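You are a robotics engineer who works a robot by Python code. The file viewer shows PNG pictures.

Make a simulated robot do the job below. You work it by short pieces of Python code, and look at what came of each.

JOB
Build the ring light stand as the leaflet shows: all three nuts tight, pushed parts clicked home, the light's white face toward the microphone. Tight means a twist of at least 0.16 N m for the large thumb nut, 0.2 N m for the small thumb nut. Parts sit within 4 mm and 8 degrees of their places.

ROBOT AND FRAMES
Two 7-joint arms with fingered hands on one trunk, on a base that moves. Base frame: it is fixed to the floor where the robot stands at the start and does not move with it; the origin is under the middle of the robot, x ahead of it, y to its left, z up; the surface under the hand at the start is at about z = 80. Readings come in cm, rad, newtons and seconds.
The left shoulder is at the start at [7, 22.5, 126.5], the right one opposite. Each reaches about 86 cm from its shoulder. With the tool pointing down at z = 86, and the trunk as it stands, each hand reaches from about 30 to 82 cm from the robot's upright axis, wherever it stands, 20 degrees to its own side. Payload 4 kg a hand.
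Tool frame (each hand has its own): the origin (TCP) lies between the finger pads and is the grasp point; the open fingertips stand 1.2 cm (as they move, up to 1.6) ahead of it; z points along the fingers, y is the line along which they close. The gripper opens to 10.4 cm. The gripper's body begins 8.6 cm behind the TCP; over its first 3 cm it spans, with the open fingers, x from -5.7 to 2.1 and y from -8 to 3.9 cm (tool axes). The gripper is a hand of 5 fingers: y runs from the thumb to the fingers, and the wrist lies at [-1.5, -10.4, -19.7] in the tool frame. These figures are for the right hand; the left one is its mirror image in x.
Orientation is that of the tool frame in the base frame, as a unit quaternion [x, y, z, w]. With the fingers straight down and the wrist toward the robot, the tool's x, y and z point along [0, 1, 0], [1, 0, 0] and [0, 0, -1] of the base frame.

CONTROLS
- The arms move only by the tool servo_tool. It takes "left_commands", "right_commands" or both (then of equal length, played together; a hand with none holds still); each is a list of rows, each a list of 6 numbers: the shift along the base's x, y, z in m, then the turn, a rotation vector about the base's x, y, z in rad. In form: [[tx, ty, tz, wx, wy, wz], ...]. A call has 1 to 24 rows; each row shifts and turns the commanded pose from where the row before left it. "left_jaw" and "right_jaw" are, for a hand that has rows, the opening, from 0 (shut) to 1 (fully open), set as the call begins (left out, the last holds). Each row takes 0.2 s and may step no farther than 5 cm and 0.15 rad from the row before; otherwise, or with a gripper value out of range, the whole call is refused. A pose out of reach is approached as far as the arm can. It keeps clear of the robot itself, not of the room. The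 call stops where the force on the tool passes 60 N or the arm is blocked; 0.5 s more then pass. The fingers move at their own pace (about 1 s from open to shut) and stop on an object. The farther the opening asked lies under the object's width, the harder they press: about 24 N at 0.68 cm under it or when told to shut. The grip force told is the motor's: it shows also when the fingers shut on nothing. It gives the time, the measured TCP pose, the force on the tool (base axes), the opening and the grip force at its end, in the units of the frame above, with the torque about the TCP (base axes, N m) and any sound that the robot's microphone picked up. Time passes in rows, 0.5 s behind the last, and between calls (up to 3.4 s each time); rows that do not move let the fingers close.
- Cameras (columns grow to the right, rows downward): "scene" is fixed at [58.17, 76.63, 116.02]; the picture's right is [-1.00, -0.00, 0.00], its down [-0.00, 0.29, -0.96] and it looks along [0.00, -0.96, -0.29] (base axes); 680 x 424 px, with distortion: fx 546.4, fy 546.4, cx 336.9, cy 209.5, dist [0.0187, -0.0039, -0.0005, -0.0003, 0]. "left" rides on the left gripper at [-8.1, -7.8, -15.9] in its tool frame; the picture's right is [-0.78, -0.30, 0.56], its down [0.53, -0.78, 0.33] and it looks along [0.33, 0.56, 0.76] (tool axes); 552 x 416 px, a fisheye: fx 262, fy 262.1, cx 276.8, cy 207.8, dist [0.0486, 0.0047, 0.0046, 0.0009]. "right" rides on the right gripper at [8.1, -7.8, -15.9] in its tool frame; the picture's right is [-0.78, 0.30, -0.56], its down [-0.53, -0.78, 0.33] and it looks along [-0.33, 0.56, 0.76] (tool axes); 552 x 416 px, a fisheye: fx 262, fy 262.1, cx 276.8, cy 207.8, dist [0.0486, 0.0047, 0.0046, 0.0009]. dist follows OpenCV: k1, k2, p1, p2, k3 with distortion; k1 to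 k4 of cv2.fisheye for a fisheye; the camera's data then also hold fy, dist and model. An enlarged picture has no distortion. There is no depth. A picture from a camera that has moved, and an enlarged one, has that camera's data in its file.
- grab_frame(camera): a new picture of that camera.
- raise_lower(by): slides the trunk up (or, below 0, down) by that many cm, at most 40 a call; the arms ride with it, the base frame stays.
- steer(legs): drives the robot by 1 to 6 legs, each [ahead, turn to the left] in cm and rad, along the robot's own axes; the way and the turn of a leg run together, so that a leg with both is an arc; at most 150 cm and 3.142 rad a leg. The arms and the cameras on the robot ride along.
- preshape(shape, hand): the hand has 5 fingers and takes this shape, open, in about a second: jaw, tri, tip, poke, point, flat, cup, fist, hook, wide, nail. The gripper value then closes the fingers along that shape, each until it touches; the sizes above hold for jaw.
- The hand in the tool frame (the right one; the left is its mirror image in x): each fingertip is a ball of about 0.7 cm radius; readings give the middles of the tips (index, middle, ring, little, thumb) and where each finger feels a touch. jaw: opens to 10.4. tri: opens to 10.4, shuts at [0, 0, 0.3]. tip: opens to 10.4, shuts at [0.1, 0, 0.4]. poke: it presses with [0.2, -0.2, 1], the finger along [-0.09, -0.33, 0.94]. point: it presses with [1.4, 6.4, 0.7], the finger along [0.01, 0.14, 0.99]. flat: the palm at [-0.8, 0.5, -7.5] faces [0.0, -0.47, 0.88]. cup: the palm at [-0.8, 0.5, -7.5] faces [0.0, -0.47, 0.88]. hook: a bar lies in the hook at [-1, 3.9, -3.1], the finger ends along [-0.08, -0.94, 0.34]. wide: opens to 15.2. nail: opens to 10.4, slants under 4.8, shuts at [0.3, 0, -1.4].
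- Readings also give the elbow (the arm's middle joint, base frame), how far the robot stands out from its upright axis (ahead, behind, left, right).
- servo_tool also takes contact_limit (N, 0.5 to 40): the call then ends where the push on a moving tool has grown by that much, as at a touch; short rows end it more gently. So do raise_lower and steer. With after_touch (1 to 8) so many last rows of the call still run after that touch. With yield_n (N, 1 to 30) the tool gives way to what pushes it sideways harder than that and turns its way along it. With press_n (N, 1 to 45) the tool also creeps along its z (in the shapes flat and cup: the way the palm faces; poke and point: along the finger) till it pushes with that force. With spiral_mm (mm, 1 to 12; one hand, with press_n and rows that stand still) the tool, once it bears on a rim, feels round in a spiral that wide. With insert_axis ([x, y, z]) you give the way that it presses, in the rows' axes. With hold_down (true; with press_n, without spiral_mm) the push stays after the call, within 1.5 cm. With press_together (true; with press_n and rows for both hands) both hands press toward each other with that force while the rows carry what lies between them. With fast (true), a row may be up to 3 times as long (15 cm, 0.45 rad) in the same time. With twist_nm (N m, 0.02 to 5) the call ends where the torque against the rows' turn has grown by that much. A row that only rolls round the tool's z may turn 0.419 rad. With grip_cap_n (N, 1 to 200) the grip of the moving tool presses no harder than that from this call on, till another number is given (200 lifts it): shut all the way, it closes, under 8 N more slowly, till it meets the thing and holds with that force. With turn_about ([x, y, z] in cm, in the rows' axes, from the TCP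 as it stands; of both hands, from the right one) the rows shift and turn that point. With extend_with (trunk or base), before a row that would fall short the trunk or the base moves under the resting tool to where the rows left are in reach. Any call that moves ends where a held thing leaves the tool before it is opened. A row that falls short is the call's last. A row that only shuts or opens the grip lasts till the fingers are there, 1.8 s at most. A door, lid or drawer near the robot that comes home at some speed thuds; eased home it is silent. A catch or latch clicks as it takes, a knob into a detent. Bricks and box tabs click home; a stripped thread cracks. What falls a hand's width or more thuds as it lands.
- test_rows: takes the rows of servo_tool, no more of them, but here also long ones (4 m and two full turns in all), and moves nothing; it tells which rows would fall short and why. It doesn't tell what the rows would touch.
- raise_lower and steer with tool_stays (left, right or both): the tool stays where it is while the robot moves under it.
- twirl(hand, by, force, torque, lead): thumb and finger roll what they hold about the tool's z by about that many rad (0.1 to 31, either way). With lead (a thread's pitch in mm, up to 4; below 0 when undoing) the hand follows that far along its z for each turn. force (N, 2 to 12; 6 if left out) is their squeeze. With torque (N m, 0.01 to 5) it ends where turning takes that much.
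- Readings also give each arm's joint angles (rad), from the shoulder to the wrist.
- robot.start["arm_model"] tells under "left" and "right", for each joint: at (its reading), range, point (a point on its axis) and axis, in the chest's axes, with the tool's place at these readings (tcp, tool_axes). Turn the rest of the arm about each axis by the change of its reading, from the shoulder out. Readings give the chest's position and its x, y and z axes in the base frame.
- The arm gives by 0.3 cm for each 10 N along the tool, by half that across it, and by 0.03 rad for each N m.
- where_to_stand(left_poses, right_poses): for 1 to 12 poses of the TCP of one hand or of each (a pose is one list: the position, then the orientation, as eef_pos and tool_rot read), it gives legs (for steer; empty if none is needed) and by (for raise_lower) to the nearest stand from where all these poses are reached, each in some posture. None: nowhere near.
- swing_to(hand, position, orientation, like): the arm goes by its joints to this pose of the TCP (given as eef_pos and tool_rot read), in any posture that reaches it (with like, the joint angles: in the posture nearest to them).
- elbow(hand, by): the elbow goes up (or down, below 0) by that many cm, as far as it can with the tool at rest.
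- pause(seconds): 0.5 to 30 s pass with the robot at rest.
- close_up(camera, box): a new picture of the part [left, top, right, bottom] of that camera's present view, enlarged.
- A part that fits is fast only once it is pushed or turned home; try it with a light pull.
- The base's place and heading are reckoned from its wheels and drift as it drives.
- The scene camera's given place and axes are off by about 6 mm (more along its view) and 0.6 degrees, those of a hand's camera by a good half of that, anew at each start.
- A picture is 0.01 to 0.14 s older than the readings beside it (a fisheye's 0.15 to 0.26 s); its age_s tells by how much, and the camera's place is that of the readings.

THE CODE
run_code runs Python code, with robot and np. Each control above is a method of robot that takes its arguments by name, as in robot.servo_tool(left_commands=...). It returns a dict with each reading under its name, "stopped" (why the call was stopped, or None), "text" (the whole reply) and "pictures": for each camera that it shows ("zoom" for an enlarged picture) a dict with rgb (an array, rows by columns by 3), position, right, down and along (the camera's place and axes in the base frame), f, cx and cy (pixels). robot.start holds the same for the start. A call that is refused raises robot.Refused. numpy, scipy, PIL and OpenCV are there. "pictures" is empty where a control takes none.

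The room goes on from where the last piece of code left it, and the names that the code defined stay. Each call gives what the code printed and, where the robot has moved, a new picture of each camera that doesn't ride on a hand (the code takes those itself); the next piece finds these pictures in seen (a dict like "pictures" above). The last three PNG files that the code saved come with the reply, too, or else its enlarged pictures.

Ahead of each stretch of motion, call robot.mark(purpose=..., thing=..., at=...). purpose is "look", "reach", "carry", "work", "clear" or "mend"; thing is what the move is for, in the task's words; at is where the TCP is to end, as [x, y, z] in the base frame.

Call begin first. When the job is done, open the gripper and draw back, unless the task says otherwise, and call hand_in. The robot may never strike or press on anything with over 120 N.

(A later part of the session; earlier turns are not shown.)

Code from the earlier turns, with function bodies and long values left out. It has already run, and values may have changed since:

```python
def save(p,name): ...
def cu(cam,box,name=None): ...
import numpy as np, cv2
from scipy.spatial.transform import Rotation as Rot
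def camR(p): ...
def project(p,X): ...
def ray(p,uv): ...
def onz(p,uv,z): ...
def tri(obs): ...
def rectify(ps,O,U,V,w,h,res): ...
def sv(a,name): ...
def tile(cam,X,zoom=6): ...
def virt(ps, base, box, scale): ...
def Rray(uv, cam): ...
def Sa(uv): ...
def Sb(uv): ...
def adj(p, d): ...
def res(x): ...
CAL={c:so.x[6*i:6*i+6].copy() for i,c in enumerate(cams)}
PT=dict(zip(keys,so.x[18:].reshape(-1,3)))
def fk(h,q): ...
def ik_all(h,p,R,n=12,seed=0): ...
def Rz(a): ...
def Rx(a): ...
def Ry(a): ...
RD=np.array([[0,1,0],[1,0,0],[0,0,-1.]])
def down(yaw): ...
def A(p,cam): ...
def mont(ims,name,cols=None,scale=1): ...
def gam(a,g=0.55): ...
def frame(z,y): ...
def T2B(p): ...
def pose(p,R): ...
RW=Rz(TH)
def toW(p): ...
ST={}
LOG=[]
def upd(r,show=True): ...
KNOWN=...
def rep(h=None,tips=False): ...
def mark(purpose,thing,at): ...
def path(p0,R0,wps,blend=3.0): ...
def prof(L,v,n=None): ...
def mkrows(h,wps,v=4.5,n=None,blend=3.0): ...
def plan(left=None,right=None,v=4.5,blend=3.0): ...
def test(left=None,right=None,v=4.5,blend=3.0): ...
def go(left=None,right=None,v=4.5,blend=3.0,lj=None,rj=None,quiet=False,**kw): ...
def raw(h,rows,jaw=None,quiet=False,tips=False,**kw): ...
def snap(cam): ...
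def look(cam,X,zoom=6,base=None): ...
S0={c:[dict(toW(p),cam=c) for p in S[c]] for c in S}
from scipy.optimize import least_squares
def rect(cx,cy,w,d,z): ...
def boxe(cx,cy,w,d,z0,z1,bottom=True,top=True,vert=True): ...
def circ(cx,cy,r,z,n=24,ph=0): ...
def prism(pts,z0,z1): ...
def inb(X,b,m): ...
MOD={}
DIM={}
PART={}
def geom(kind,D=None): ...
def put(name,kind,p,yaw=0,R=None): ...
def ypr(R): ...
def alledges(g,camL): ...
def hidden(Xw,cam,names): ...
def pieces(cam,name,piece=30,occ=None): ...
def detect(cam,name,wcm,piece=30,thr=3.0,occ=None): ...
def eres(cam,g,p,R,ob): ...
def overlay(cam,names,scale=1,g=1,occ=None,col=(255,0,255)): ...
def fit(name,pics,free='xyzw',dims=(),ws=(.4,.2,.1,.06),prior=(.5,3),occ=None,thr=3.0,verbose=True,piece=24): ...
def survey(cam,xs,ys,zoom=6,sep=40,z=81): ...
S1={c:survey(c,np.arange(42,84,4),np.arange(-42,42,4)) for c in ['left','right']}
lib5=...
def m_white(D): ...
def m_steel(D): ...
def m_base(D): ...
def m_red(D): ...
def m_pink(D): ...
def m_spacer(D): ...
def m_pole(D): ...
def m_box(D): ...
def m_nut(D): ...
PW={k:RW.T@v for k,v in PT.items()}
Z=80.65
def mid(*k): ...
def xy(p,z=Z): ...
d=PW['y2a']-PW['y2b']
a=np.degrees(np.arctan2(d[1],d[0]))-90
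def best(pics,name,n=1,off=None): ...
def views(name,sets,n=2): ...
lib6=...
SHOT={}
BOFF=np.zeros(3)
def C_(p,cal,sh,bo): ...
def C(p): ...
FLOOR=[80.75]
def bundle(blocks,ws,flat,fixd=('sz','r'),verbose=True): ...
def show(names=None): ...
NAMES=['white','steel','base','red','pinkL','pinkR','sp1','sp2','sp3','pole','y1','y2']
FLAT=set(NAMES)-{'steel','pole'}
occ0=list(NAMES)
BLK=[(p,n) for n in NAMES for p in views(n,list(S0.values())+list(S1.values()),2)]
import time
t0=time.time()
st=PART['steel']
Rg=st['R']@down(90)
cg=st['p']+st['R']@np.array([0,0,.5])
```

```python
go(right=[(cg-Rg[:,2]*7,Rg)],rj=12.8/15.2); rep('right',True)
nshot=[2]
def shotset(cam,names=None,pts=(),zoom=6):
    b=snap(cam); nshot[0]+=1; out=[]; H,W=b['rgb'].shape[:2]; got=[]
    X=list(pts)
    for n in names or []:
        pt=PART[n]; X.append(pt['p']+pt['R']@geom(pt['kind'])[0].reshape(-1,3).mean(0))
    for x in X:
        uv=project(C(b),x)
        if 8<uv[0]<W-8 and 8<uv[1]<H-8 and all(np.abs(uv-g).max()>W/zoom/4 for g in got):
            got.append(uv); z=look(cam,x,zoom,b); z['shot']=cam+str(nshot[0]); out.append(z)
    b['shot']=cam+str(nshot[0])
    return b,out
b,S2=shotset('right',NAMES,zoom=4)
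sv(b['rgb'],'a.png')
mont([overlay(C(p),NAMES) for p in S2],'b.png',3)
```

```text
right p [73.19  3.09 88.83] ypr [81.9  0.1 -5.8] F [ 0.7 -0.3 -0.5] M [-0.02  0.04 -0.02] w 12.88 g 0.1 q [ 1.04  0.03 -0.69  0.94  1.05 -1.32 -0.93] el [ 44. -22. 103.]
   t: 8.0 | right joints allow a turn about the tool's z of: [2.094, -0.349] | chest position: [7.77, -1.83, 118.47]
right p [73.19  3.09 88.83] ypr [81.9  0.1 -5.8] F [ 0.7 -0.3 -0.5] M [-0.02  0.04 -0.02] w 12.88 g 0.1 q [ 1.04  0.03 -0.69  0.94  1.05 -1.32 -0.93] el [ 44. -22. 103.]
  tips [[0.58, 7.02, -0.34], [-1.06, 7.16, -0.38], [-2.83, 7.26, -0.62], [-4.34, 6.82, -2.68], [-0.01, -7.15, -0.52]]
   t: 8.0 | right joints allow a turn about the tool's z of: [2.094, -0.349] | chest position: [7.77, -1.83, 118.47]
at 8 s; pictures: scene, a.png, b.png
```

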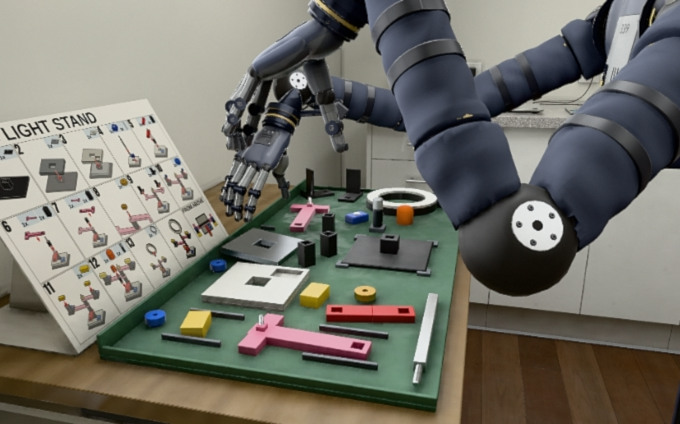

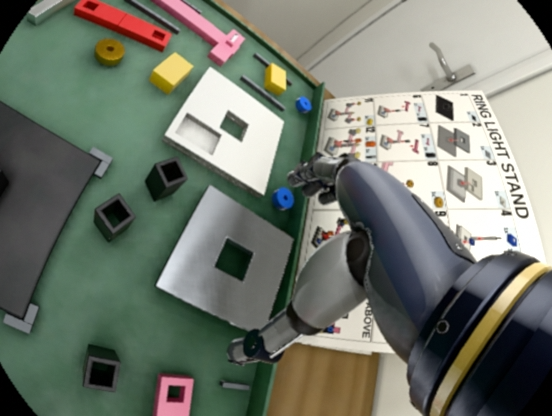

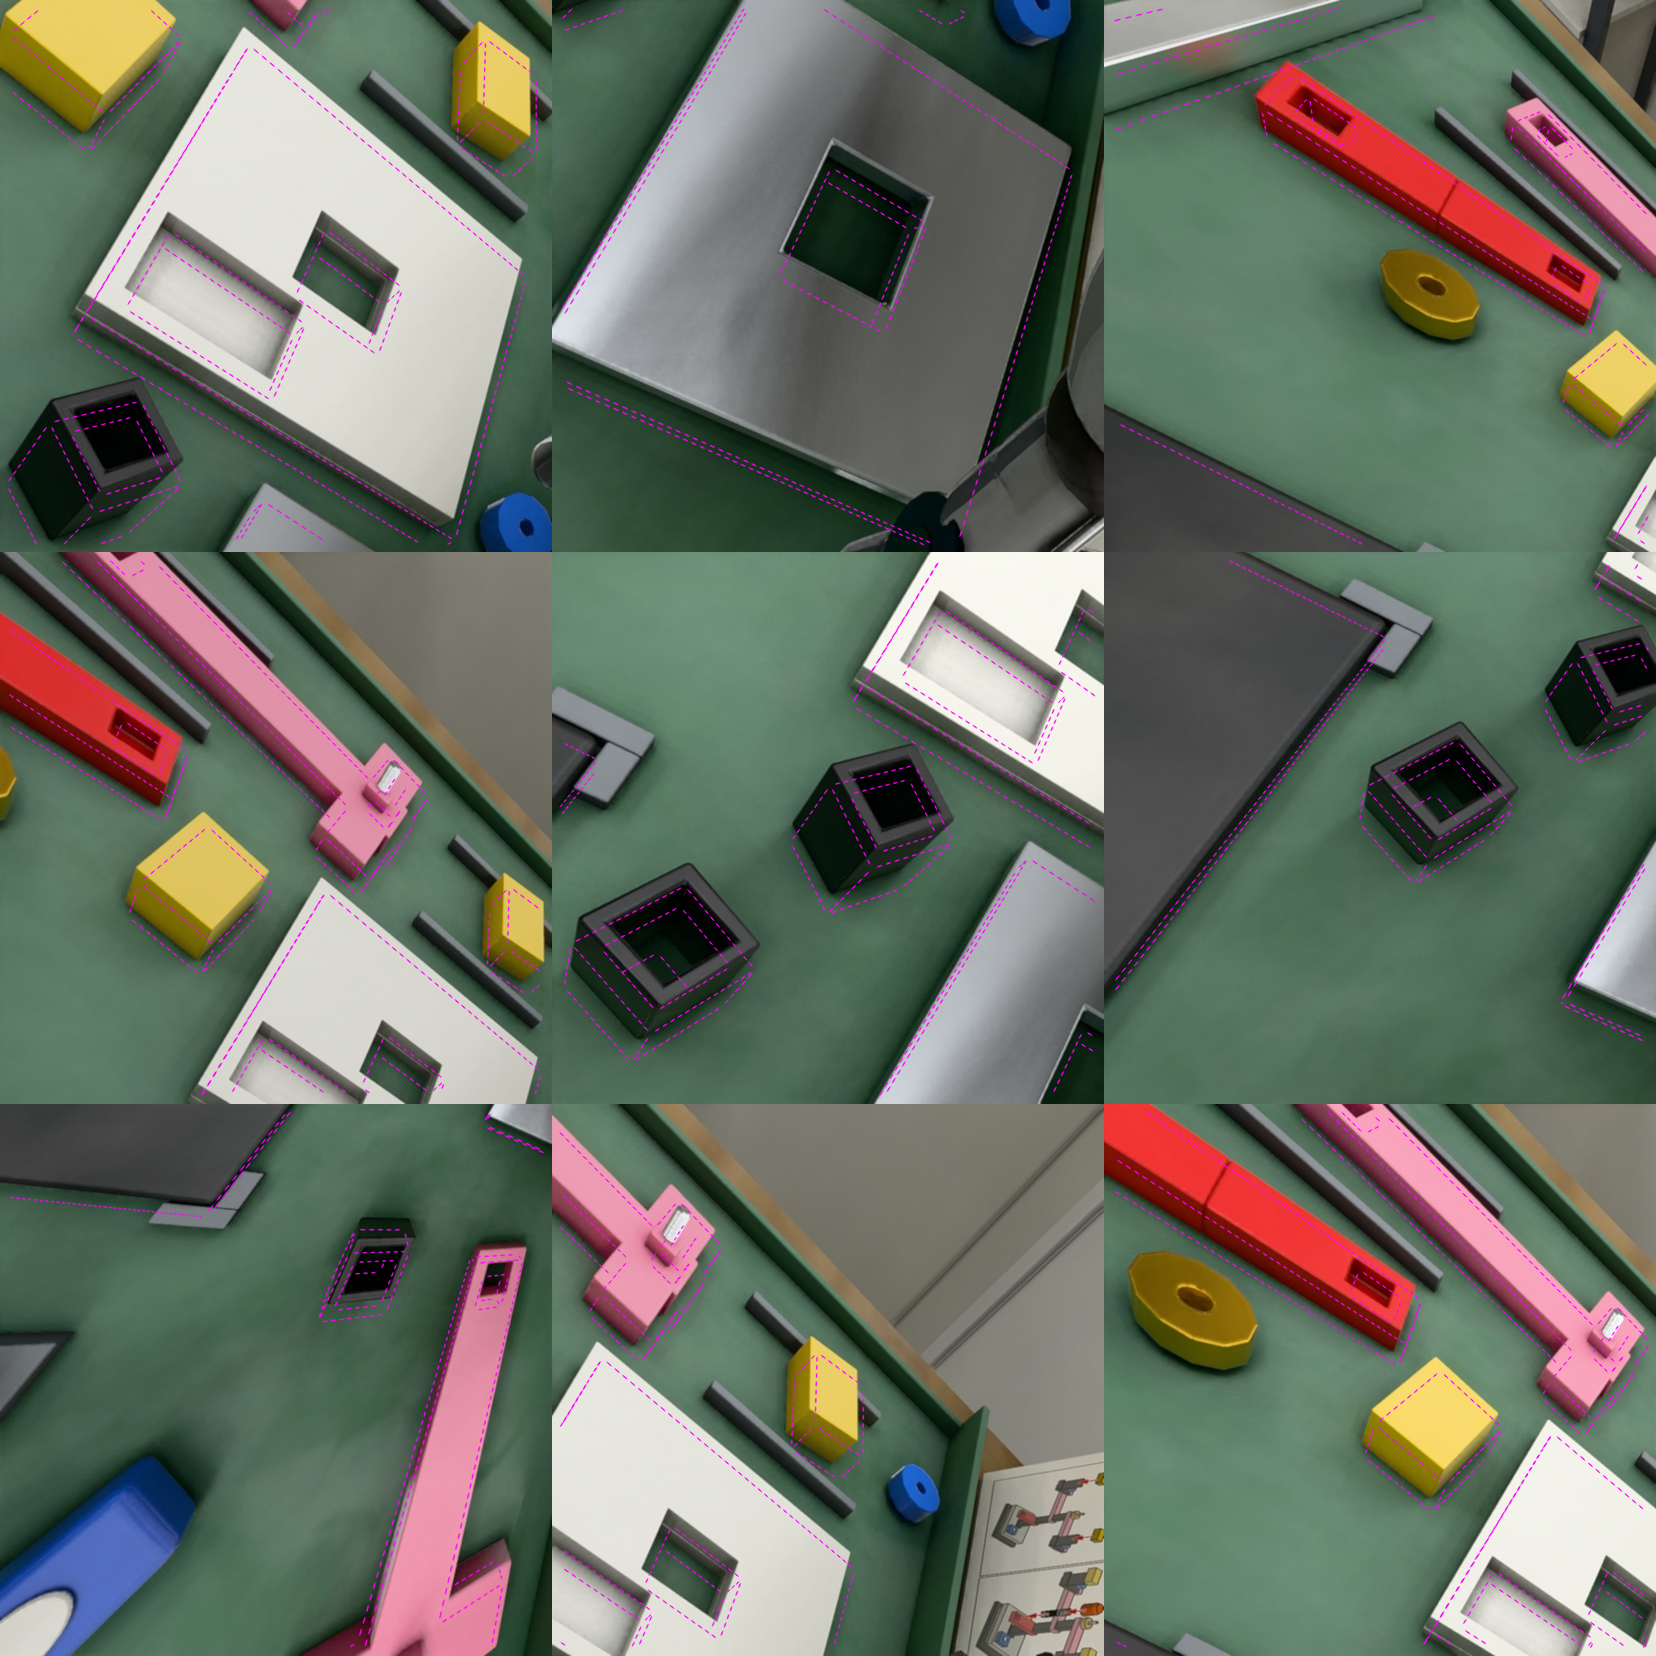

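```python
def fitshot(blocks,ws=(1.0,.6,.3,.15),init=None):
    s=blocks[0][0]['shot']; SHOT[s]=np.zeros(6) if init is None else np.array(init,float)
    for w in ws:
        ob=[detect(C(p),n,w,40,3.0,p.get('occ',[n])) for p,n in blocks]; G=[geom(PART[n]['kind']) for p,n in blocks]
        def f(x):
            r=[x/np.array([.6]*3+[.006]*3)]
            for (p,n),o,g in zip(blocks,ob,G):
                if len(o): c=C_(p,CAL[p['cam']],x,BOFF); r.append(eres(c,g,PART[n]['p'],PART[n]['R'],o)/max(.7,w*c['f']/np.linalg.norm(PART[n]['p']-c['position'])/4))
            return np.concatenate(r)
        so=least_squares(f,SHOT[s],loss='cauchy',x_scale=[.1]*3+[.002]*3); SHOT[s]=so.x
    print(s,SHOT[s][:3].round(3),(SHOT[s][3:]*1000).round(1),np.median(abs(so.fun)).round(2))
def addshot(pics,names,init=None,ws=(1.0,.6,.3,.15)):
    for p in pics: p['occ']=list(names)
    bl=[(p,n) for n in names for p in best(pics,n,1)]
    fitshot(bl,ws,init); return bl
B2=addshot(S2,NAMES,init=[0,-.55,0,0,0,0])
b,S3=shotset('left',NAMES,zoom=5); B3=addshot(S3,NAMES,ws=(.3,.15))
BLK+=B2+B3
bundle(BLK,[.15,.1,.08,.06],FLAT); show(NAMES)
mont([overlay(C(p),NAMES) for p in S2[:6]],'b.png',3)
```

```text
right3 [ 0.076 -0.541 -0.053] [  1.    0.  -12.7] 0.36
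left4 [-0.06 -0.35  0.07] [ 6.4 -4.3 -2.6] 0.84
0.15 n 5063 med 0.361
0.1 n 5005 med 0.338
0.08 n 4972 med 0.323
0.06 n 4949 med 0.315
scene [ 0.563 -0.589 -1.321] [ -5.3 -16.4  -0.6] sd [0.22  0.151 0.167] [0.2 2.4 0.8]
left [0.18  0.312 0.374] [ 0.6 -2.1  7.9] sd [0.093 0.074 0.126] [1.6 1.2 2. ]
right [ 0.074  0.24  -0.542] [-1.3 -0.9 -3.3] sd [0.092 0.059 0.119] [1.6 1.  1.9]
boff [ 0.087 -0.112  0.006] floor [np.float64(80.91250887540161)] [0.161]
left0 [ 0.005  0.005 -0.032] [ 0.3  0.6 -0.6]
left1 [-0.003  0.023 -0.02 ] [0.8 0.3 0.2]
left4 [-0.005 -0.024  0.043] [-0.8 -0.8  0. ]
right0 [-0.005 -0.005 -0.023] [-0.4  1.7  0.9]
right1 [0.007 0.009 0.052] [-0.4 -1.9  4.2]
right3 [ 0.006 -0.01  -0.021] [ 0.3  0.2 -5. ]
white [68.82 17.88 80.91] [-0. -0. -0.]
steel [73.68  3.23 81.46] [-7.6 -5.8 -0. ]
base [51.62 -0.7  80.91] [-0.2  0.   0. ]
red [46.06 21.84 80.91] [12.3  0.   0. ]
pinkL [50.23 32.09 80.91] [-3.6 -0.   0. ]
pinkR [71.61 -9.79 80.91] [-83.7  -0.    0. ]
sp1 [64.53  6.99 80.91] [-40.6   0.   -0. ]
sp2 [62.09  1.81 80.91] [-28.5   0.   -0. ]
sp3 [65.   -8.77 80.91] [5.8 0.  0. ]
pole [42.62 15.92 81.51] [ -0.1  -4.9 -89.3]
y1 [71.77 31.82 80.91] [14.1 -0.  -0. ]
y2 [59.28 19.7  80.91] [-6. -0. -0.]
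at 8 s; pictures: b.png
```

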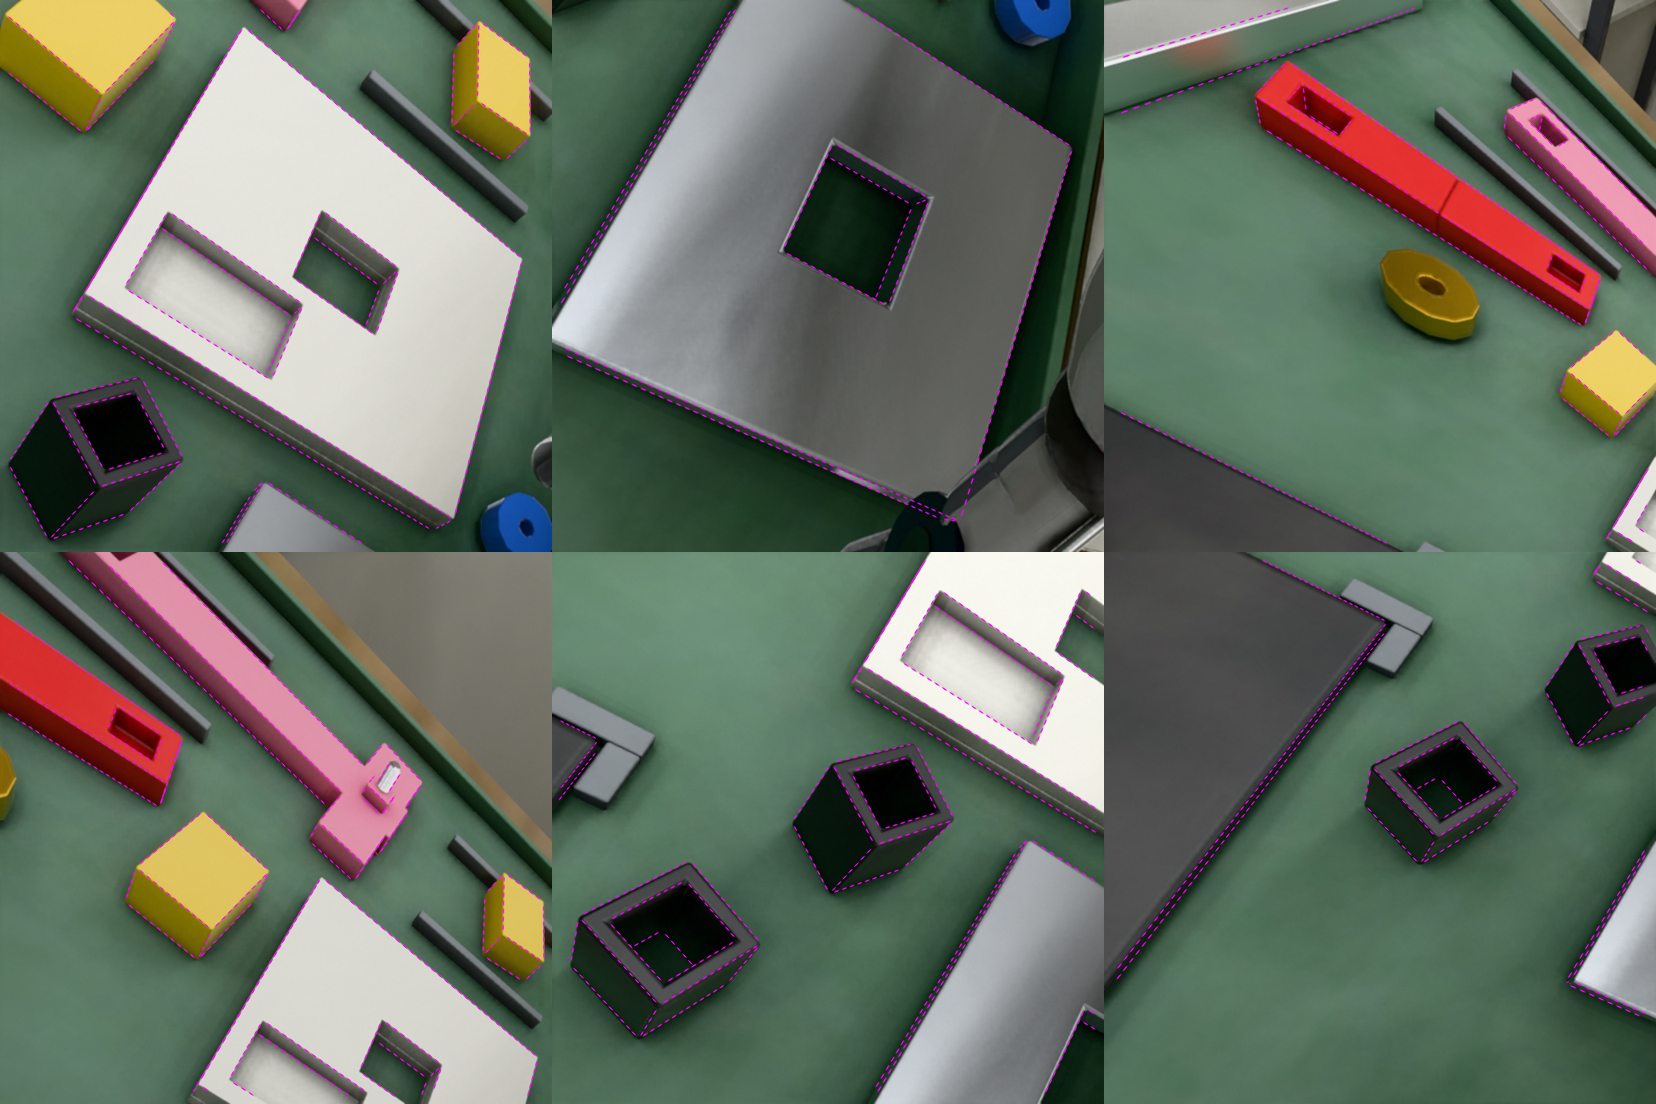

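```python
lib6=lib6.replace("[.03]*3+[.001]*3","[.08]*3+[.0035]*3"); open('/workdir/lib6.py','w').write(lib6)
exec(lib6[lib6.index('def bundle'):])
bundle(BLK,[.08,.06],FLAT); show(['steel','base','white'])
def tipsW(h): return ST[h]['p']+ST[h]['tips']@ST[h]['R'].T
def drawtips(cam,h,im=None,scale=1,T=None):
    im=(gam(cam['rgb'],.6) if im is None else im).copy()
    for t in (tipsW(h) if T is None else T):
        v=t-cam['position']; v/=np.linalg.norm(v); a=np.cross(v,[0,0,1.01]); a/=np.linalg.norm(a); b_=np.cross(v,a)
        th=np.arange(24)*np.pi/12; U=project(cam,t+.7*(np.cos(th)[:,None]*a+np.sin(th)[:,None]*b_))
        for u in (U+.5)*scale-.5:
            if np.abs(u).max()<5000: cv2.circle(im,(int(round(u[0])),int(round(u[1]))),1,(0,255,255),-1)
    return im
ims=[drawtips(C(look('right',tipsW('right')[i],8)),'right') for i in (0,4)]+[drawtips(C(look('scene',tipsW('right')[1],8)),'right')]+[drawtips(C(look('left',tipsW('left')[i],8)),'left') for i in (0,4)]+[drawtips(C(look('left',tipsW('right')[1],8)),'right')]
mont(ims,'a.png',3)
```

```text
0.08 n 4973 med 0.313
0.06 n 4962 med 0.306
scene [ 0.487 -0.604 -1.265] [ -5.2 -16.5  -0.8] sd [0.25  0.166 0.269] [0.2 2.7 0.9]
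left [0.168 0.257 0.384] [ 0.7 -2.   6.1] sd [0.12  0.104 0.135] [2.3 2.  2.5]
right [ 0.137  0.213 -0.481] [-0.4 -1.1 -2.9] sd [0.109 0.095 0.128] [2.3 2.  2.4]
boff [ 0.107 -0.028  0.006] floor [np.float64(80.94536026620874)] [0.186]
left0 [ 0.007 -0.009 -0.054] [ 0.7  1.6 -0.9]
left1 [ 0.028  0.064 -0.053] [ 1.4  0.7 -1.2]
left4 [-0.037 -0.037  0.045] [ 1.1 -1.7 -1.2]
right0 [-0.004  0.008 -0.005] [-1.2  2.5  1.9]
right1 [-0.012  0.008  0.06 ] [ 0.4 -2.2  5.2]
right3 [ 0.02  -0.041 -0.004] [-0.5 -0.4 -5.4]
steel [73.75  3.26 81.49] [-7.6 -5.8 -0. ]
base [51.72 -0.68 80.95] [-0.3  0.  -0. ]
white [68.9  17.9  80.95] [-0. -0. -0.]
at 8 s; pictures: none, as the robot has not moved
```

View /workdir/runs/start0/a.png

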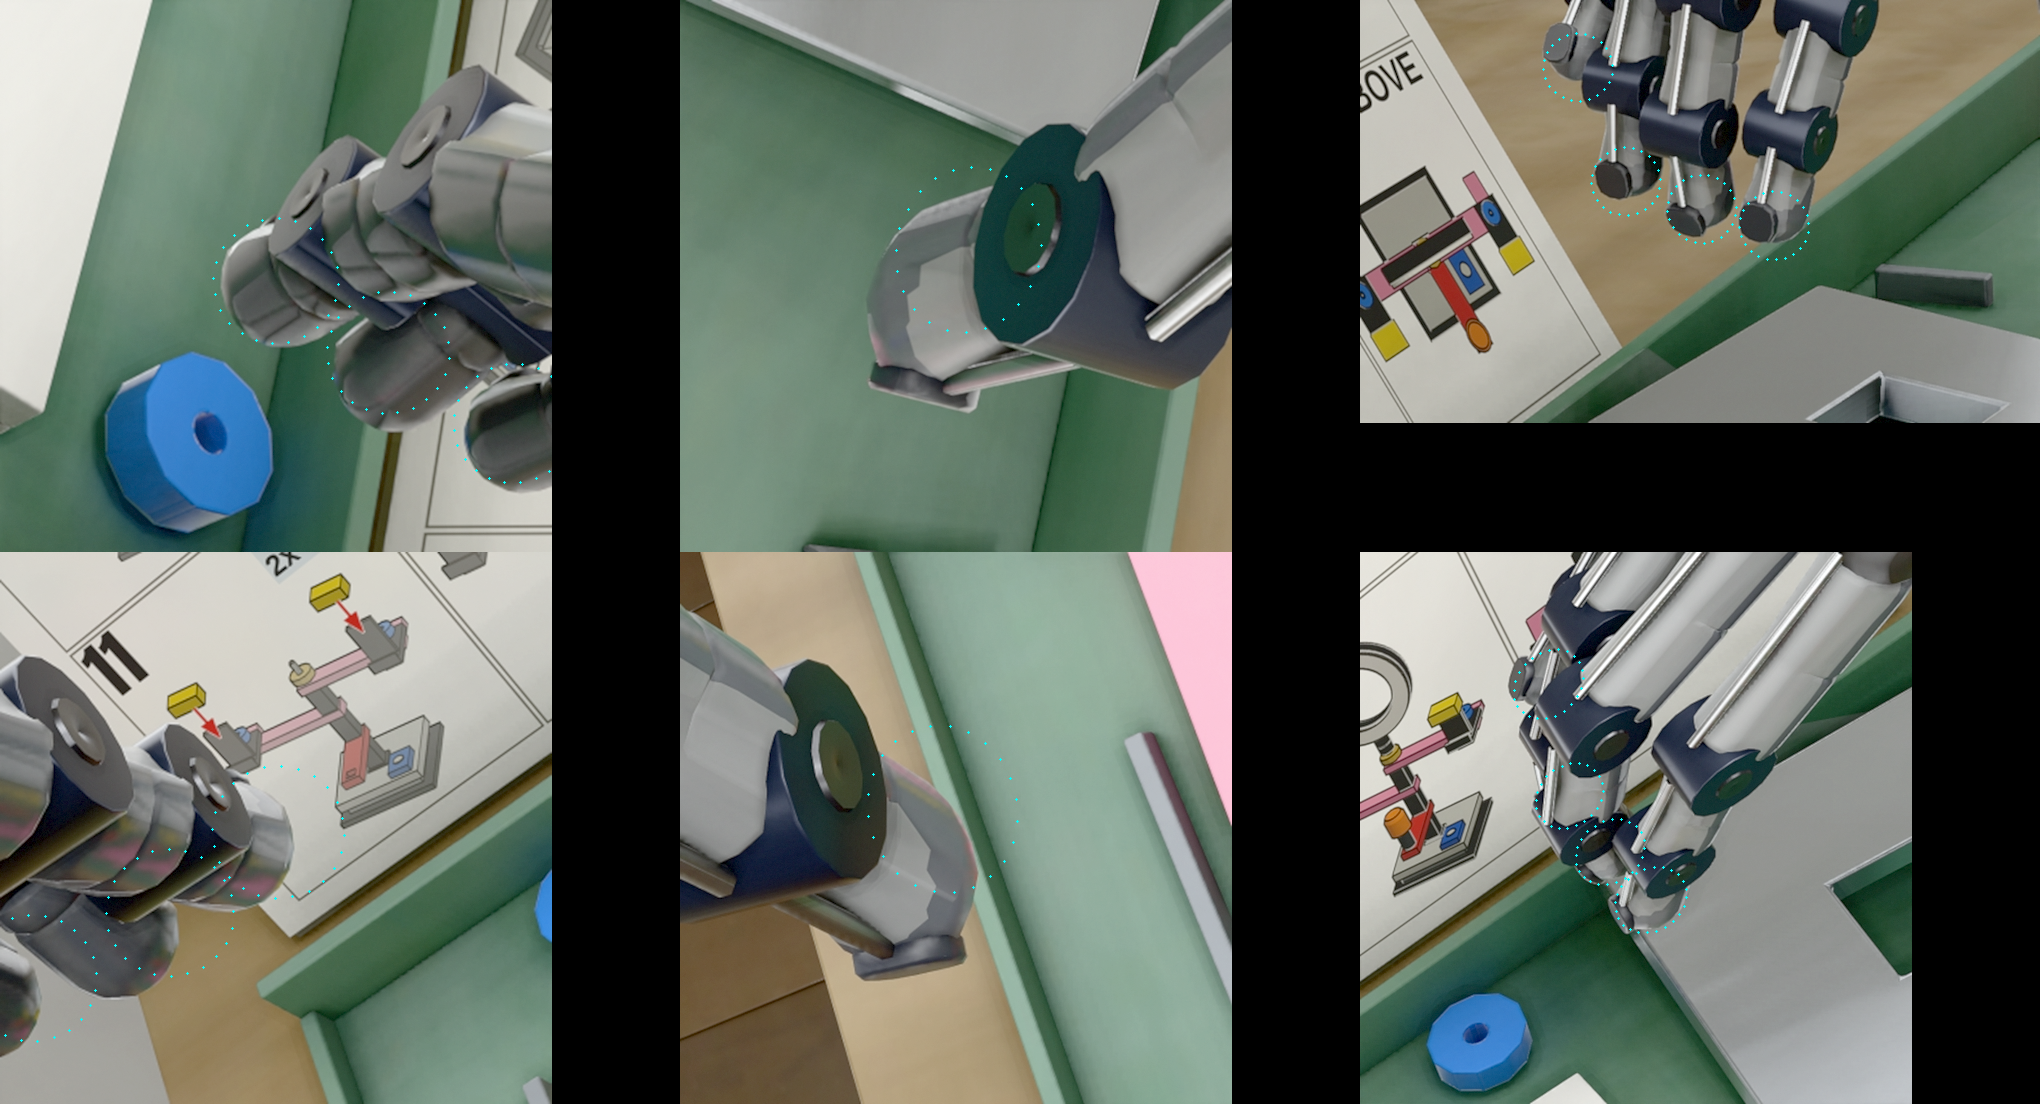

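```python
lib6=lib6.replace("[.08]*3+[.0035]*3","[.22]*3+[.005]*3").replace("[.22]*3+[.004]*3","[.33,.33,.4]+[.006]*3")
lib6=lib6.replace("allr=[]\n","allr=[]\n            for c_,a_,v_,s_ in EXTRA:\n                a_=np.array(a_,float); H[np.ix_(ix[c_],ix[c_])]+=np.outer(a_,a_)/s_**2; b[ix[c_]]+=a_*(v_-a_@x[ix[c_]])/s_**2\n")
open('/workdir/lib6.py','w').write(lib6); exec(lib6[lib6.index('def bundle'):])
EXTRA=[('left',[-1,0,0,0,-22,0],-.60,.1),('left',[0,-1,0,22,0,0],0,.1),('right',[-1,0,0,0,-22,0],-.05,.1),('right',[0,-1,0,22,0,0],-.15,.1)]
bundle(BLK,[.08,.06],FLAT); show(['steel','base','white'])
lib7='''
ERR={h:(np.zeros(3),np.eye(3)) for h in ['left','right']}
def seterr(h,pic):
    s=SHOT[pic['shot']]; o=adj(pic,CAL[h])['position']; Re=Rot.from_rotvec(s[3:]).as_matrix()
    ERR[h]=(o+s[:3]+Re@(ST[h]['p']-o)-ST[h]['p'],Re); print('err',h,ERR[h][0].round(2),(s[3:]*1000).round(1))
def cur(h): return ST[h]['p']+ERR[h][0],ERR[h][1]@ST[h]['R']
def mkrows(h,wps,v=4.5,n=None,blend=3.0):
    f,L=path(*cur(h),wps,blend); p,R=f(0); rows=[]
    for t in prof(L,v,n):
        p2,R2=f(t); rows.append([float(x) for x in np.r_[RW@(p2-p)/100,RW@Rot.from_matrix(R2@R.T).as_rotvec()]]); p,R=p2,R2
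    return rows
def tipsW(h):
    p,R=cur(h); return p+ST[h]['tips']@R.T
def rep(h=None,tips=False):
    r=ST['r']
    for hh in ([h] if h else ['left','right']):
        s=ST[hh]; p,R=cur(hh); e=Rot.from_matrix(R@RD.T).as_euler('ZYX',degrees=True)
        print(hh,'p',p.round(2),'ypr',e.round(1),'F',s['F'].round(1),'M',s['M'].round(2),'w',s['w'],'g',s['g'],'q',s['q'].round(2),'el',s['el'].round(0))
        if tips: print('  tips',s['tips'].tolist())
    skip=[a+'_'+k+':' for a in ['left','right'] for k in KNOWN]+['trunk travel','robot x','stands out','chest axes']
    print('  ',' | '.join(l for l in r['text'].split('\\\\n'.replace('\\\\n',chr(10))) if not any(l.startswith(k) for k in skip)))
'''
open('/workdir/lib7.py','w').write(lib7); exec(lib7)
seterr('right',S2[0]); seterr('left',S3[0]); rep()
ims=[drawtips(C(look('scene',tipsW('right')[1],8)),'right'),drawtips(C(dict(look('left',tipsW('right')[1],8),shot=S3[0]['shot'])),'right')]
mont(ims,'a1.png',3)
```

```text
0.08 n 4987 med 0.303
0.06 n 4981 med 0.296
scene [ 0.297 -0.522 -0.736] [ -5.2 -15.   -0.3] sd [0.305 0.196 0.301] [0.2 3.3 1.1]
left [0.494 0.093 0.573] [2.4 0.2 7.1] sd [0.102 0.097 0.211] [2.9 2.8 3.4]
right [ 0.079  0.178 -0.262] [-0.6 -1.  -2.1] sd [0.099 0.096 0.206] [2.9 2.7 3.3]
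boff [ 0.092 -0.005  0.005] floor [np.float64(80.87782320349439)] [0.222]
left0 [ 0.004  0.058 -0.074] [2.3 1.5 0.3]
left1 [ 0.068  0.262 -0.078] [ 1.6  1.2 -1.1]
left4 [-0.092  0.075  0.093] [ 2.9 -3.  -0.9]
right0 [ 0.014 -0.059 -0.056] [-2.   2.4  1.2]
right1 [-0.025 -0.058  0.045] [ 0.8 -1.5  4.8]
right3 [ 0.02  -0.221  0.02 ] [-1.  -0.6 -6.3]
steel [73.76  3.16 81.42] [-7.7 -5.8 -0. ]
base [51.82 -0.74 80.88] [-0.4  0.  -0. ]
white [68.95 17.74 80.88] [-0.1 -0.  -0. ]
err right [ 0.07 -0.3   0.02] [-1.  -0.6 -6.3]
err left [-0.04  0.11  0.14] [ 2.9 -3.  -0.9]
left p [ 59.29  28.44 105.52] ypr [ 0.3 -0.3  0.1] F [ 0.3  0.1 -0.6] M [ 0.04  0.02 -0.03] w 10.4 g 0.0 q [ 0.76  0.65 -0.19  2.1   0.73 -1.98  0.49] el [ 35.  42. 101.]
right p [73.26  2.78 88.85] ypr [81.6  0.1 -5.9] F [ 0.7 -0.3 -0.5] M [-0.02  0.04 -0.02] w 12.88 g 0.1 q [ 1.04  0.03 -0.69  0.94  1.05 -1.32 -0.93] el [ 44. -22. 103.]
   t: 8.0 | right joints allow a turn about the tool's z of: [2.094, -0.349] | chest position: [7.77, -1.83, 118.47]
at 8 s; pictures: none, as the robot has not moved
```

```python
st=PART['steel']; Rg=st['R']@down(90); cg=st['p']+st['R']@np.array([-.3,0,.6])
go(right=[(cg-Rg[:,2]*3.5,Rg),(cg,Rg)],v=2.5)
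raw('right',[[0,0,0]],jaw=0,tips=True)
z1=look('scene',cg); z2=look('right',cg,3)
mont([drawtips(C(z1),'right'),z2['rgb']],'a.png')
```

```text
right p [73.4   3.24 82.04] ypr [82.7  0.3 -5.9] F [ 0.3 -0.2  0.4] M [-0.1   0.02  0.01] w 12.88 g 0.0 q [ 0.99 -0.02 -0.7   0.78  1.05 -1.21 -1.07] el [ 44. -21. 101.]
   t: 9.4 | right_touch: [-, -, -, -, [0.12, -7.05, 0.07]] | right joints allow a turn about the tool's z of: [1.745, -0.349] | chest position: [7.74, -1.83, 118.48]
right p [73.3   3.21 82.32] ypr [82.6  0.8 -6. ] F [-0.4  0.5  6.8] M [-0.42  0.08  0.  ] w 7.7 g 17.3 q [ 0.99 -0.02 -0.7   0.78  1.04 -1.21 -1.06] el [ 44. -20. 102.]
  tips [[0.59, 3.35, 0.41], [-1.1, 3.07, 0.39], [-2.72, 2.68, -0.06], [-4.32, 4.36, -1.25], [0.04, -6.82, -0.18]]
   t: 12.3 | left_mean force: [-0.09, 0.05, 0.02] | right_mean force: [-1.54, -1.73, 6.0] | right_touch: [-, [-1.01, 2.5, 0.52], [-2.72, 2.25, 0.07], -, [0.09, -6.78, 0.4]] | right joints allow a turn about the tool's z of: [1.745, -0.349] | chest position: [7.67, -1.81, 118.47]
at 12 s; pictures: scene, a.png
```

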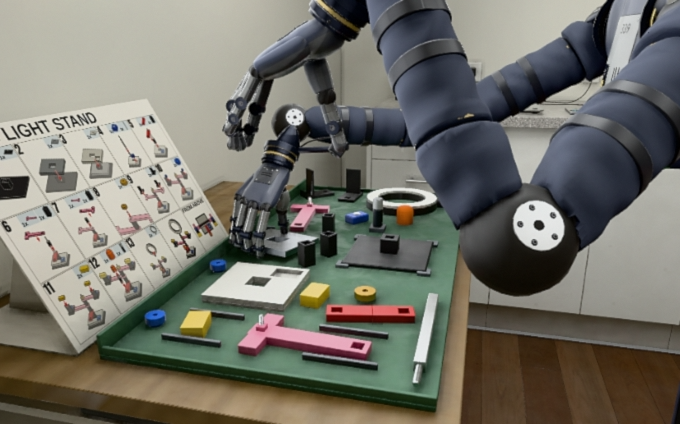

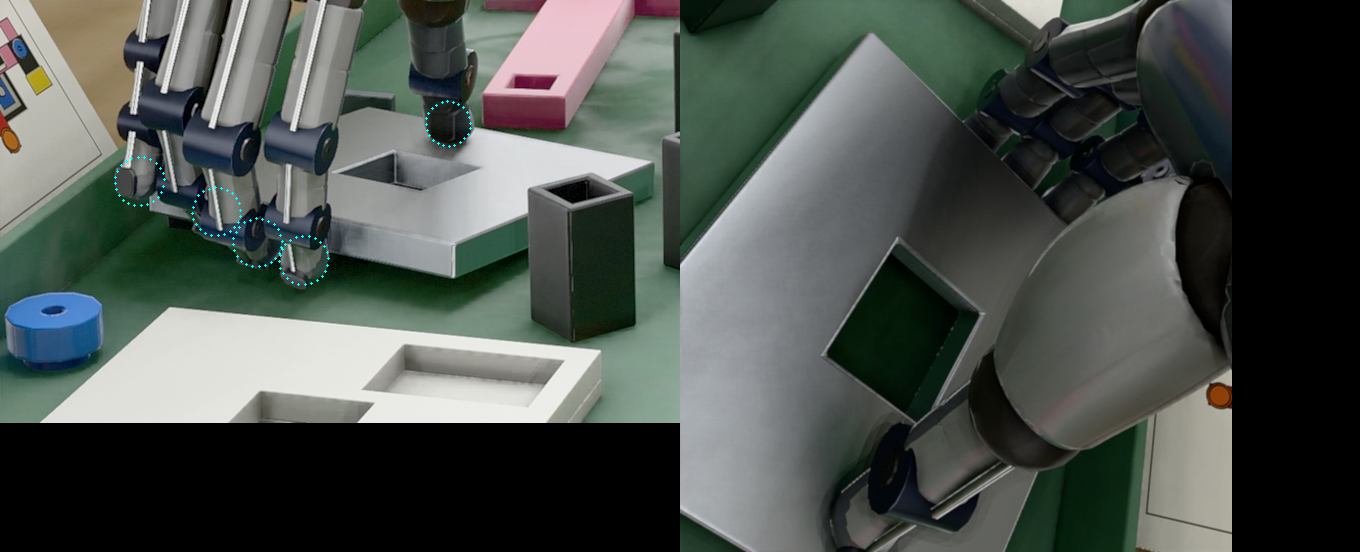

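```python
b,S4=shotset('right',NAMES,pts=[[74,0,82],[78,-4,82],[69,-4,82]],zoom=4)
zl=look('left',[74,0,82],5); zl['shot']=S3[0]['shot']
sv(b['rgb'],'a.png')
mont([overlay(C(zl),['steel'],1.5,.7),overlay(C(z1),['steel'],1.3,.7)],'b.png')
print(LOG[-2]['text'])
```

```text
t: 9.4
left_eef_pos: [64.25, 13.81, 105.4]
left_tool_rot: [0.783, 0.622, 0.0, 0.001]
left_wrist_force: [0.4, -0.3, 0.0]
left_moment: [0.02, 0.0, -0.03]
left_gripper_width: 10.4
left_grasp_force: 0.0
left_shape: jaw
left_fingertips: [[-0.56, 5.73, 0.2], [1.11, 5.91, 0.4], [2.76, 5.93, -0.07], [4.31, 5.66, -1.88], [-0.02, -5.9, 0.13]]
left_joint angles: [0.757, 0.648, -0.188, 2.103, 0.728, -1.983, 0.494]
left_elbow: [43.41, 33.2, 100.71]
right_eef_pos: [72.15, -13.55, 82.02]
right_tool_rot: [0.176, 0.983, -0.011, 0.05]
right_wrist_force: [0.2, -0.3, 0.4]
right_moment: [-0.09, 0.04, 0.01]
right_gripper_width: 12.88
right_grasp_force: 0.0
right_shape: wide
right_fingertips: [[0.58, 7.02, -0.34], [-1.06, 7.16, -0.38], [-2.83, 7.26, -0.62], [-4.34, 6.82, -2.68], [0.0, -7.23, -0.65]]
right_touch: [-, -, -, -, [0.12, -7.05, 0.07]]
right_joint angles: [0.988, -0.019, -0.695, 0.782, 1.051, -1.206, -1.072]
right_elbow: [37.69, -30.1, 101.47]
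right joints allow a turn about the tool's z of: [1.745, -0.349]
trunk travel left (down, up): [-68.0, 26.0]
robot x, y, heading: [8.2, -1.74, -0.232]
stands out: [70.8, 27.0, 49.8, 30.8]
chest position: [7.74, -1.83, 118.48]
chest axes: [[0.9741, -0.2259, 0.0001], [0.2259, 0.9741, -0.0001], [-0.0001, 0.0001, 1.0]]
at 12 s; pictures: a.png, b.png
```

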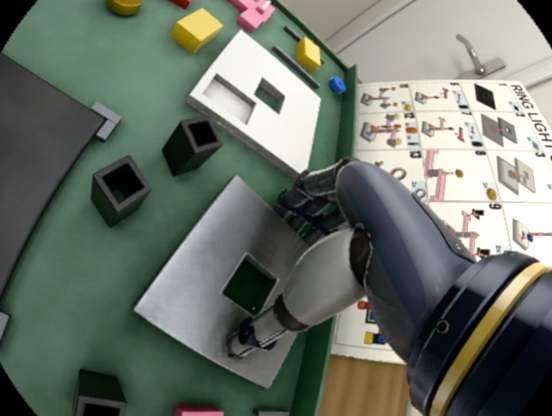

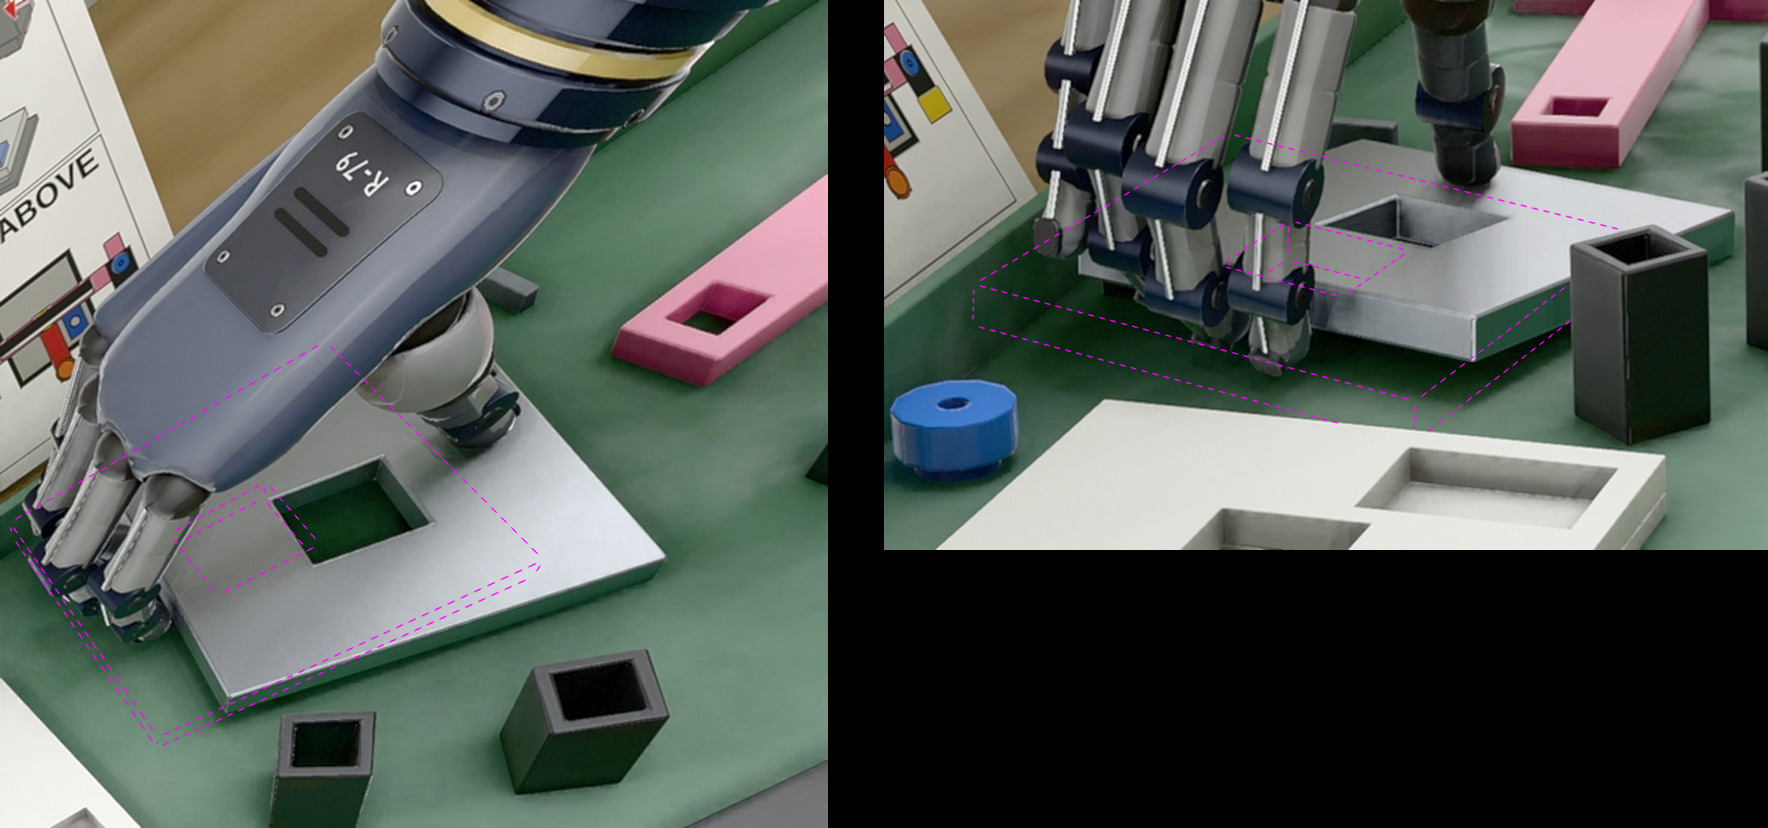

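```python
others=[n for n in NAMES if n!='steel']
BLK=[(p,n) for p,n in BLK if n!='steel']
B4=addshot(S4,others,init=SHOT[S2[0]['shot']],ws=(.3,.15,.08)); seterr('right',S4[0]); BLK+=B4
def un(uv,s): return (np.array(uv,float)+.5)/s-.5
a=tri([(C(zl),un((228,697),1.5)),(C(z1),un((1474-884,317),1.3))]); b_=tri([(C(zl),un((664,558),1.5)),(C(z1),un((1733-884,212),1.3))]); print(a,b_)
e2=a[0]-b_[0]; e2/=np.linalg.norm(e2); e1=np.cross(e2,[-.05,0,1]); e1/=np.linalg.norm(e1); Rp=np.c_[e1,e2,np.cross(e1,e2)]
put('steel','steel',(a[0]+b_[0])/2+e1*5.57-Rp[:,2]*1.03,R=Rp)
fit('steel',[zl,z1]+best(S4,'steel',3),'xyzuvw',ws=(.5,.3,.15,.08),prior=(1,5))
mont([overlay(C(zl),['steel'],1,.7),overlay(C(z1),['steel'],1,.7),overlay(C(best(S4,'steel')[0]),['steel'],1,.7)],'b.png')
st=PART['steel']; print([ (st['p']+st['R']@[i*5.57,j*5.57,0]).round(2) for i in (-1,1) for j in (-1,1)]); print(tipsW('right'))
```

```text
right5 [ 0.196 -0.099 -0.145] [-4.  -1.  -4.9] 0.4
err right [ 0.24 -0.21 -0.16] [-4.  -1.  -4.9]
(array([68.304,  7.4  , 83.07 ]), [0.027, 0.027]) (array([65.535, -3.17 , 81.987]), [0.021, 0.021])
steel [72.31   0.406 81.403] ypr [-15.09  -0.12   5.38] {} n [52, 66, 60, 54, 34] med [0.88, 0.42, 0.45, 0.21, 0.22] sd [0.004 0.002 0.004 0.001 0.001 0.001]
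[array([65.49, -3.5 , 80.87]), array([68.38,  7.21, 81.91]), array([76.25, -6.4 , 80.89]), array([79.13,  4.31, 81.94])]
[[73.361  6.688 81.611]
 [74.99   6.199 81.814]
 [76.492  5.624 82.439]
 [78.163  7.126 83.761]
 [72.544 -3.448 82.434]]
at 12 s; pictures: none, as the robot has not moved
```

```python
EXTRA.append(('right',[-.56,.33,.76,0,0,0],0.055,.07))
FLATo=FLAT
bundle(BLK,[.08,.06],FLAT); seterr('right',S4[0])
fit('steel',[zl,z1]+best(S4,'steel',3),'xyzuvw',ws=(.3,.15,.08),prior=(1,5))
st=PART['steel']; Rg=st['R']@down(90); cg=st['p']+st['R']@np.array([-.3,0,.68])
mark('mend','steel weight plate',cg)
p,R=cur('right')
go(right=[(p+[0,0,3],R),(cg-Rg[:,2]*2.2,Rg)],rj=13.2/15.2,v=1.6,blend=1.2)
def relook(h,static,targets=(),free='xyzuvw',extra=(),zoom=4,ws=(.3,.15,.08),keep=True):
    global BLK
    b,pics=shotset(h,list(targets)+list(static),zoom=zoom)
    for p in pics: p['occ']=list(PART)
    o=adj(b,CAL[h])['position']; dp,Re=ERR[h]; init=np.r_[dp+ST[h]['p']-o-Re@(ST[h]['p']-o),Rot.from_matrix(Re).as_rotvec()]
    bl=[(p,n) for n in static for p in best(pics,n,1)]
    fitshot(bl,ws,init); seterr(h,b)
    if keep: BLK+=bl
    for n in targets: fit(n,best(pics,n,2)+list(extra),free,ws=ws,prior=(1,5))
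    return b,pics
zl=look('left',[72,0,82],5); zl['shot']=S3[0]['shot']; z1=look('scene',[72,0,82])
b,S5=relook('right',others,['steel'],extra=[zl,z1])
mont([overlay(C(zl),['steel'],1,.7),drawtips(C(z1),'right',overlay(C(z1),['steel'],1,.7)),overlay(C(best(S5,'steel')[0]),['steel'],1,.7)],'b.png')
print((tipsW('right')-st['p'])@st['R'])
```

```text
0.08 n 4816 med 0.298
0.06 n 4792 med 0.296
scene [ 0.349 -0.424 -0.464] [ -5.  -16.   -0.6] sd [0.297 0.137 0.301] [0.2 3.3 1. ]
left [0.523 0.075 0.728] [1.6 0.2 6.8] sd [0.1   0.097 0.172] [2.9 2.8 3.3]
right [ 0.032  0.196 -0.035] [-1.1 -0.9 -2.5] sd [0.088 0.091 0.098] [2.7 2.4 3.1]
boff [ 0.095 -0.045  0.006] floor [np.float64(80.83100810273103)] [0.16]
left0 [ 0.028 -0.024 -0.114] [2.4 1.7 0.2]
left1 [ 0.056  0.276 -0.14 ] [ 0.6  1.5 -1. ]
left4 [-0.101  0.043  0.076] [ 2.7 -2.2 -0.8]
right0 [-0.01   0.015 -0.013] [-1.4  2.2  1.8]
right1 [-0.041  0.033  0.09 ] [ 1.7 -1.5  6.2]
right3 [-0.042 -0.241  0.103] [-0.4 -0.2 -5.1]
right5 [ 0.138 -0.115 -0.045] [-3.4 -0.5 -3.6]
err right [ 0.17 -0.2  -0.06] [-3.4 -0.5 -3.6]
steel [72.298  0.481 81.349] ypr [-14.85   0.02   5.39] {} n [53, 66, 54, 60, 35] med [0.88, 0.51, 0.33, 0.43, 0.75] sd [0.004 0.003 0.005 0.001 0.001 0.001]
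right p [72.02  0.33 83.89] ypr [75.  -6.3 -0.1] F [ 0.5 -0.2 -0.3] M [-0.02 -0.05  0.01] w 13.25 g 0.1 q [ 0.89  0.1  -0.6   1.    1.1  -1.25 -0.92] el [ 42. -24.  99.]
   t: 14.3 | right joints allow a turn about the tool's z of: [2.094, -0.524] | chest position: [7.76, -1.84, 118.47]
right6 [ 0.172 -0.004  0.19 ] [-10.1  -4.1  -3.6] 0.63
err right [ 0.26 -0.19  0.16] [-10.1  -4.1  -3.6]
steel [72.411  0.406 81.281] ypr [-14.83  -3.78   2.05] {} n [82, 45, 59] med [0.71, 0.74, 0.97] sd [0.007 0.005 0.008 0.002 0.002 0.002]
[[-0.673  7.097  4.013]
 [ 1.079  7.226  3.808]
 [ 2.87   7.219  4.105]
 [ 4.456  6.42   5.754]
 [-0.078 -7.399  3.073]]
at 14 s; pictures: scene
```

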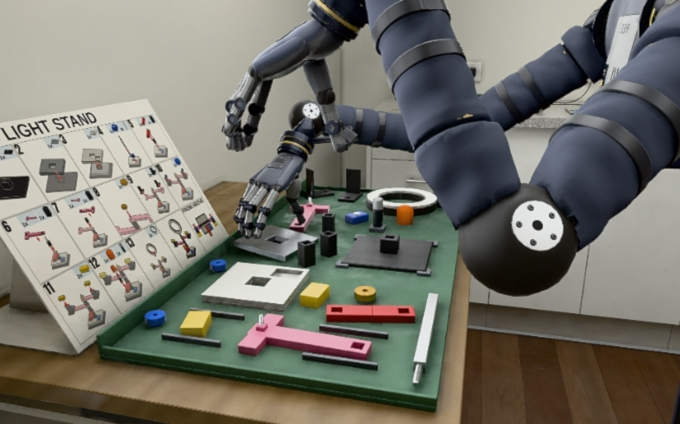

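```python
def mont(ims,name,cols=None,scale=1):
    ims=[i['rgb'] if isinstance(i,dict) else i for i in ims]
    if scale!=1: ims=[cv2.resize(i,None,fx=scale,fy=scale,interpolation=cv2.INTER_CUBIC) for i in ims]
    cols=cols or len(ims); rows=[ims[i:i+cols] for i in range(0,len(ims),cols)]
    W=max(sum(i.shape[1] for i in r) for r in rows); H=sum(max(i.shape[0] for i in r) for r in rows); out=np.zeros((H,W,3),np.uint8); y=0
    for r in rows:
        x=0
        for i in r: out[y:y+i.shape[0],x:x+i.shape[1]]=i; x+=i.shape[1]
        y+=max(i.shape[0] for i in r)
    if max(W,H)>1900: out=cv2.resize(out,None,fx=1900/max(W,H),fy=1900/max(W,H),interpolation=cv2.INTER_AREA)
    sv(out,name)
fit('steel',[zl,z1]+best(S5,'steel',2),'xyzuvw',ws=(.5,.3,.15,.08),prior=(1,5))
mont([overlay(C(zl),['steel'],1,.7),drawtips(C(z1),'right',overlay(C(z1),['steel'],1,.7)),overlay(C(best(S5,'steel')[0]),['steel'],1,.7)]+[overlay(C(p),others) for p in S5[1:4]],'b.png',3)
st=PART['steel']; print([ (st['p']+st['R']@[i*5.57,j*5.57,0]).round(2) for i in (-1,1) for j in (-1,1)])
```

```text
steel [72.384  0.379 81.309] ypr [-14.75  -4.37   1.19] {} n [49, 77, 73] med [0.91, 0.52, 1.07] sd [0.006 0.005 0.005 0.001 0.001 0.002]
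[array([65.6 , -3.59, 80.77]), array([68.42,  7.18, 81.  ]), array([76.35, -6.42, 81.62]), array([79.16,  4.35, 81.85])]
at 14 s; pictures: b.png
```

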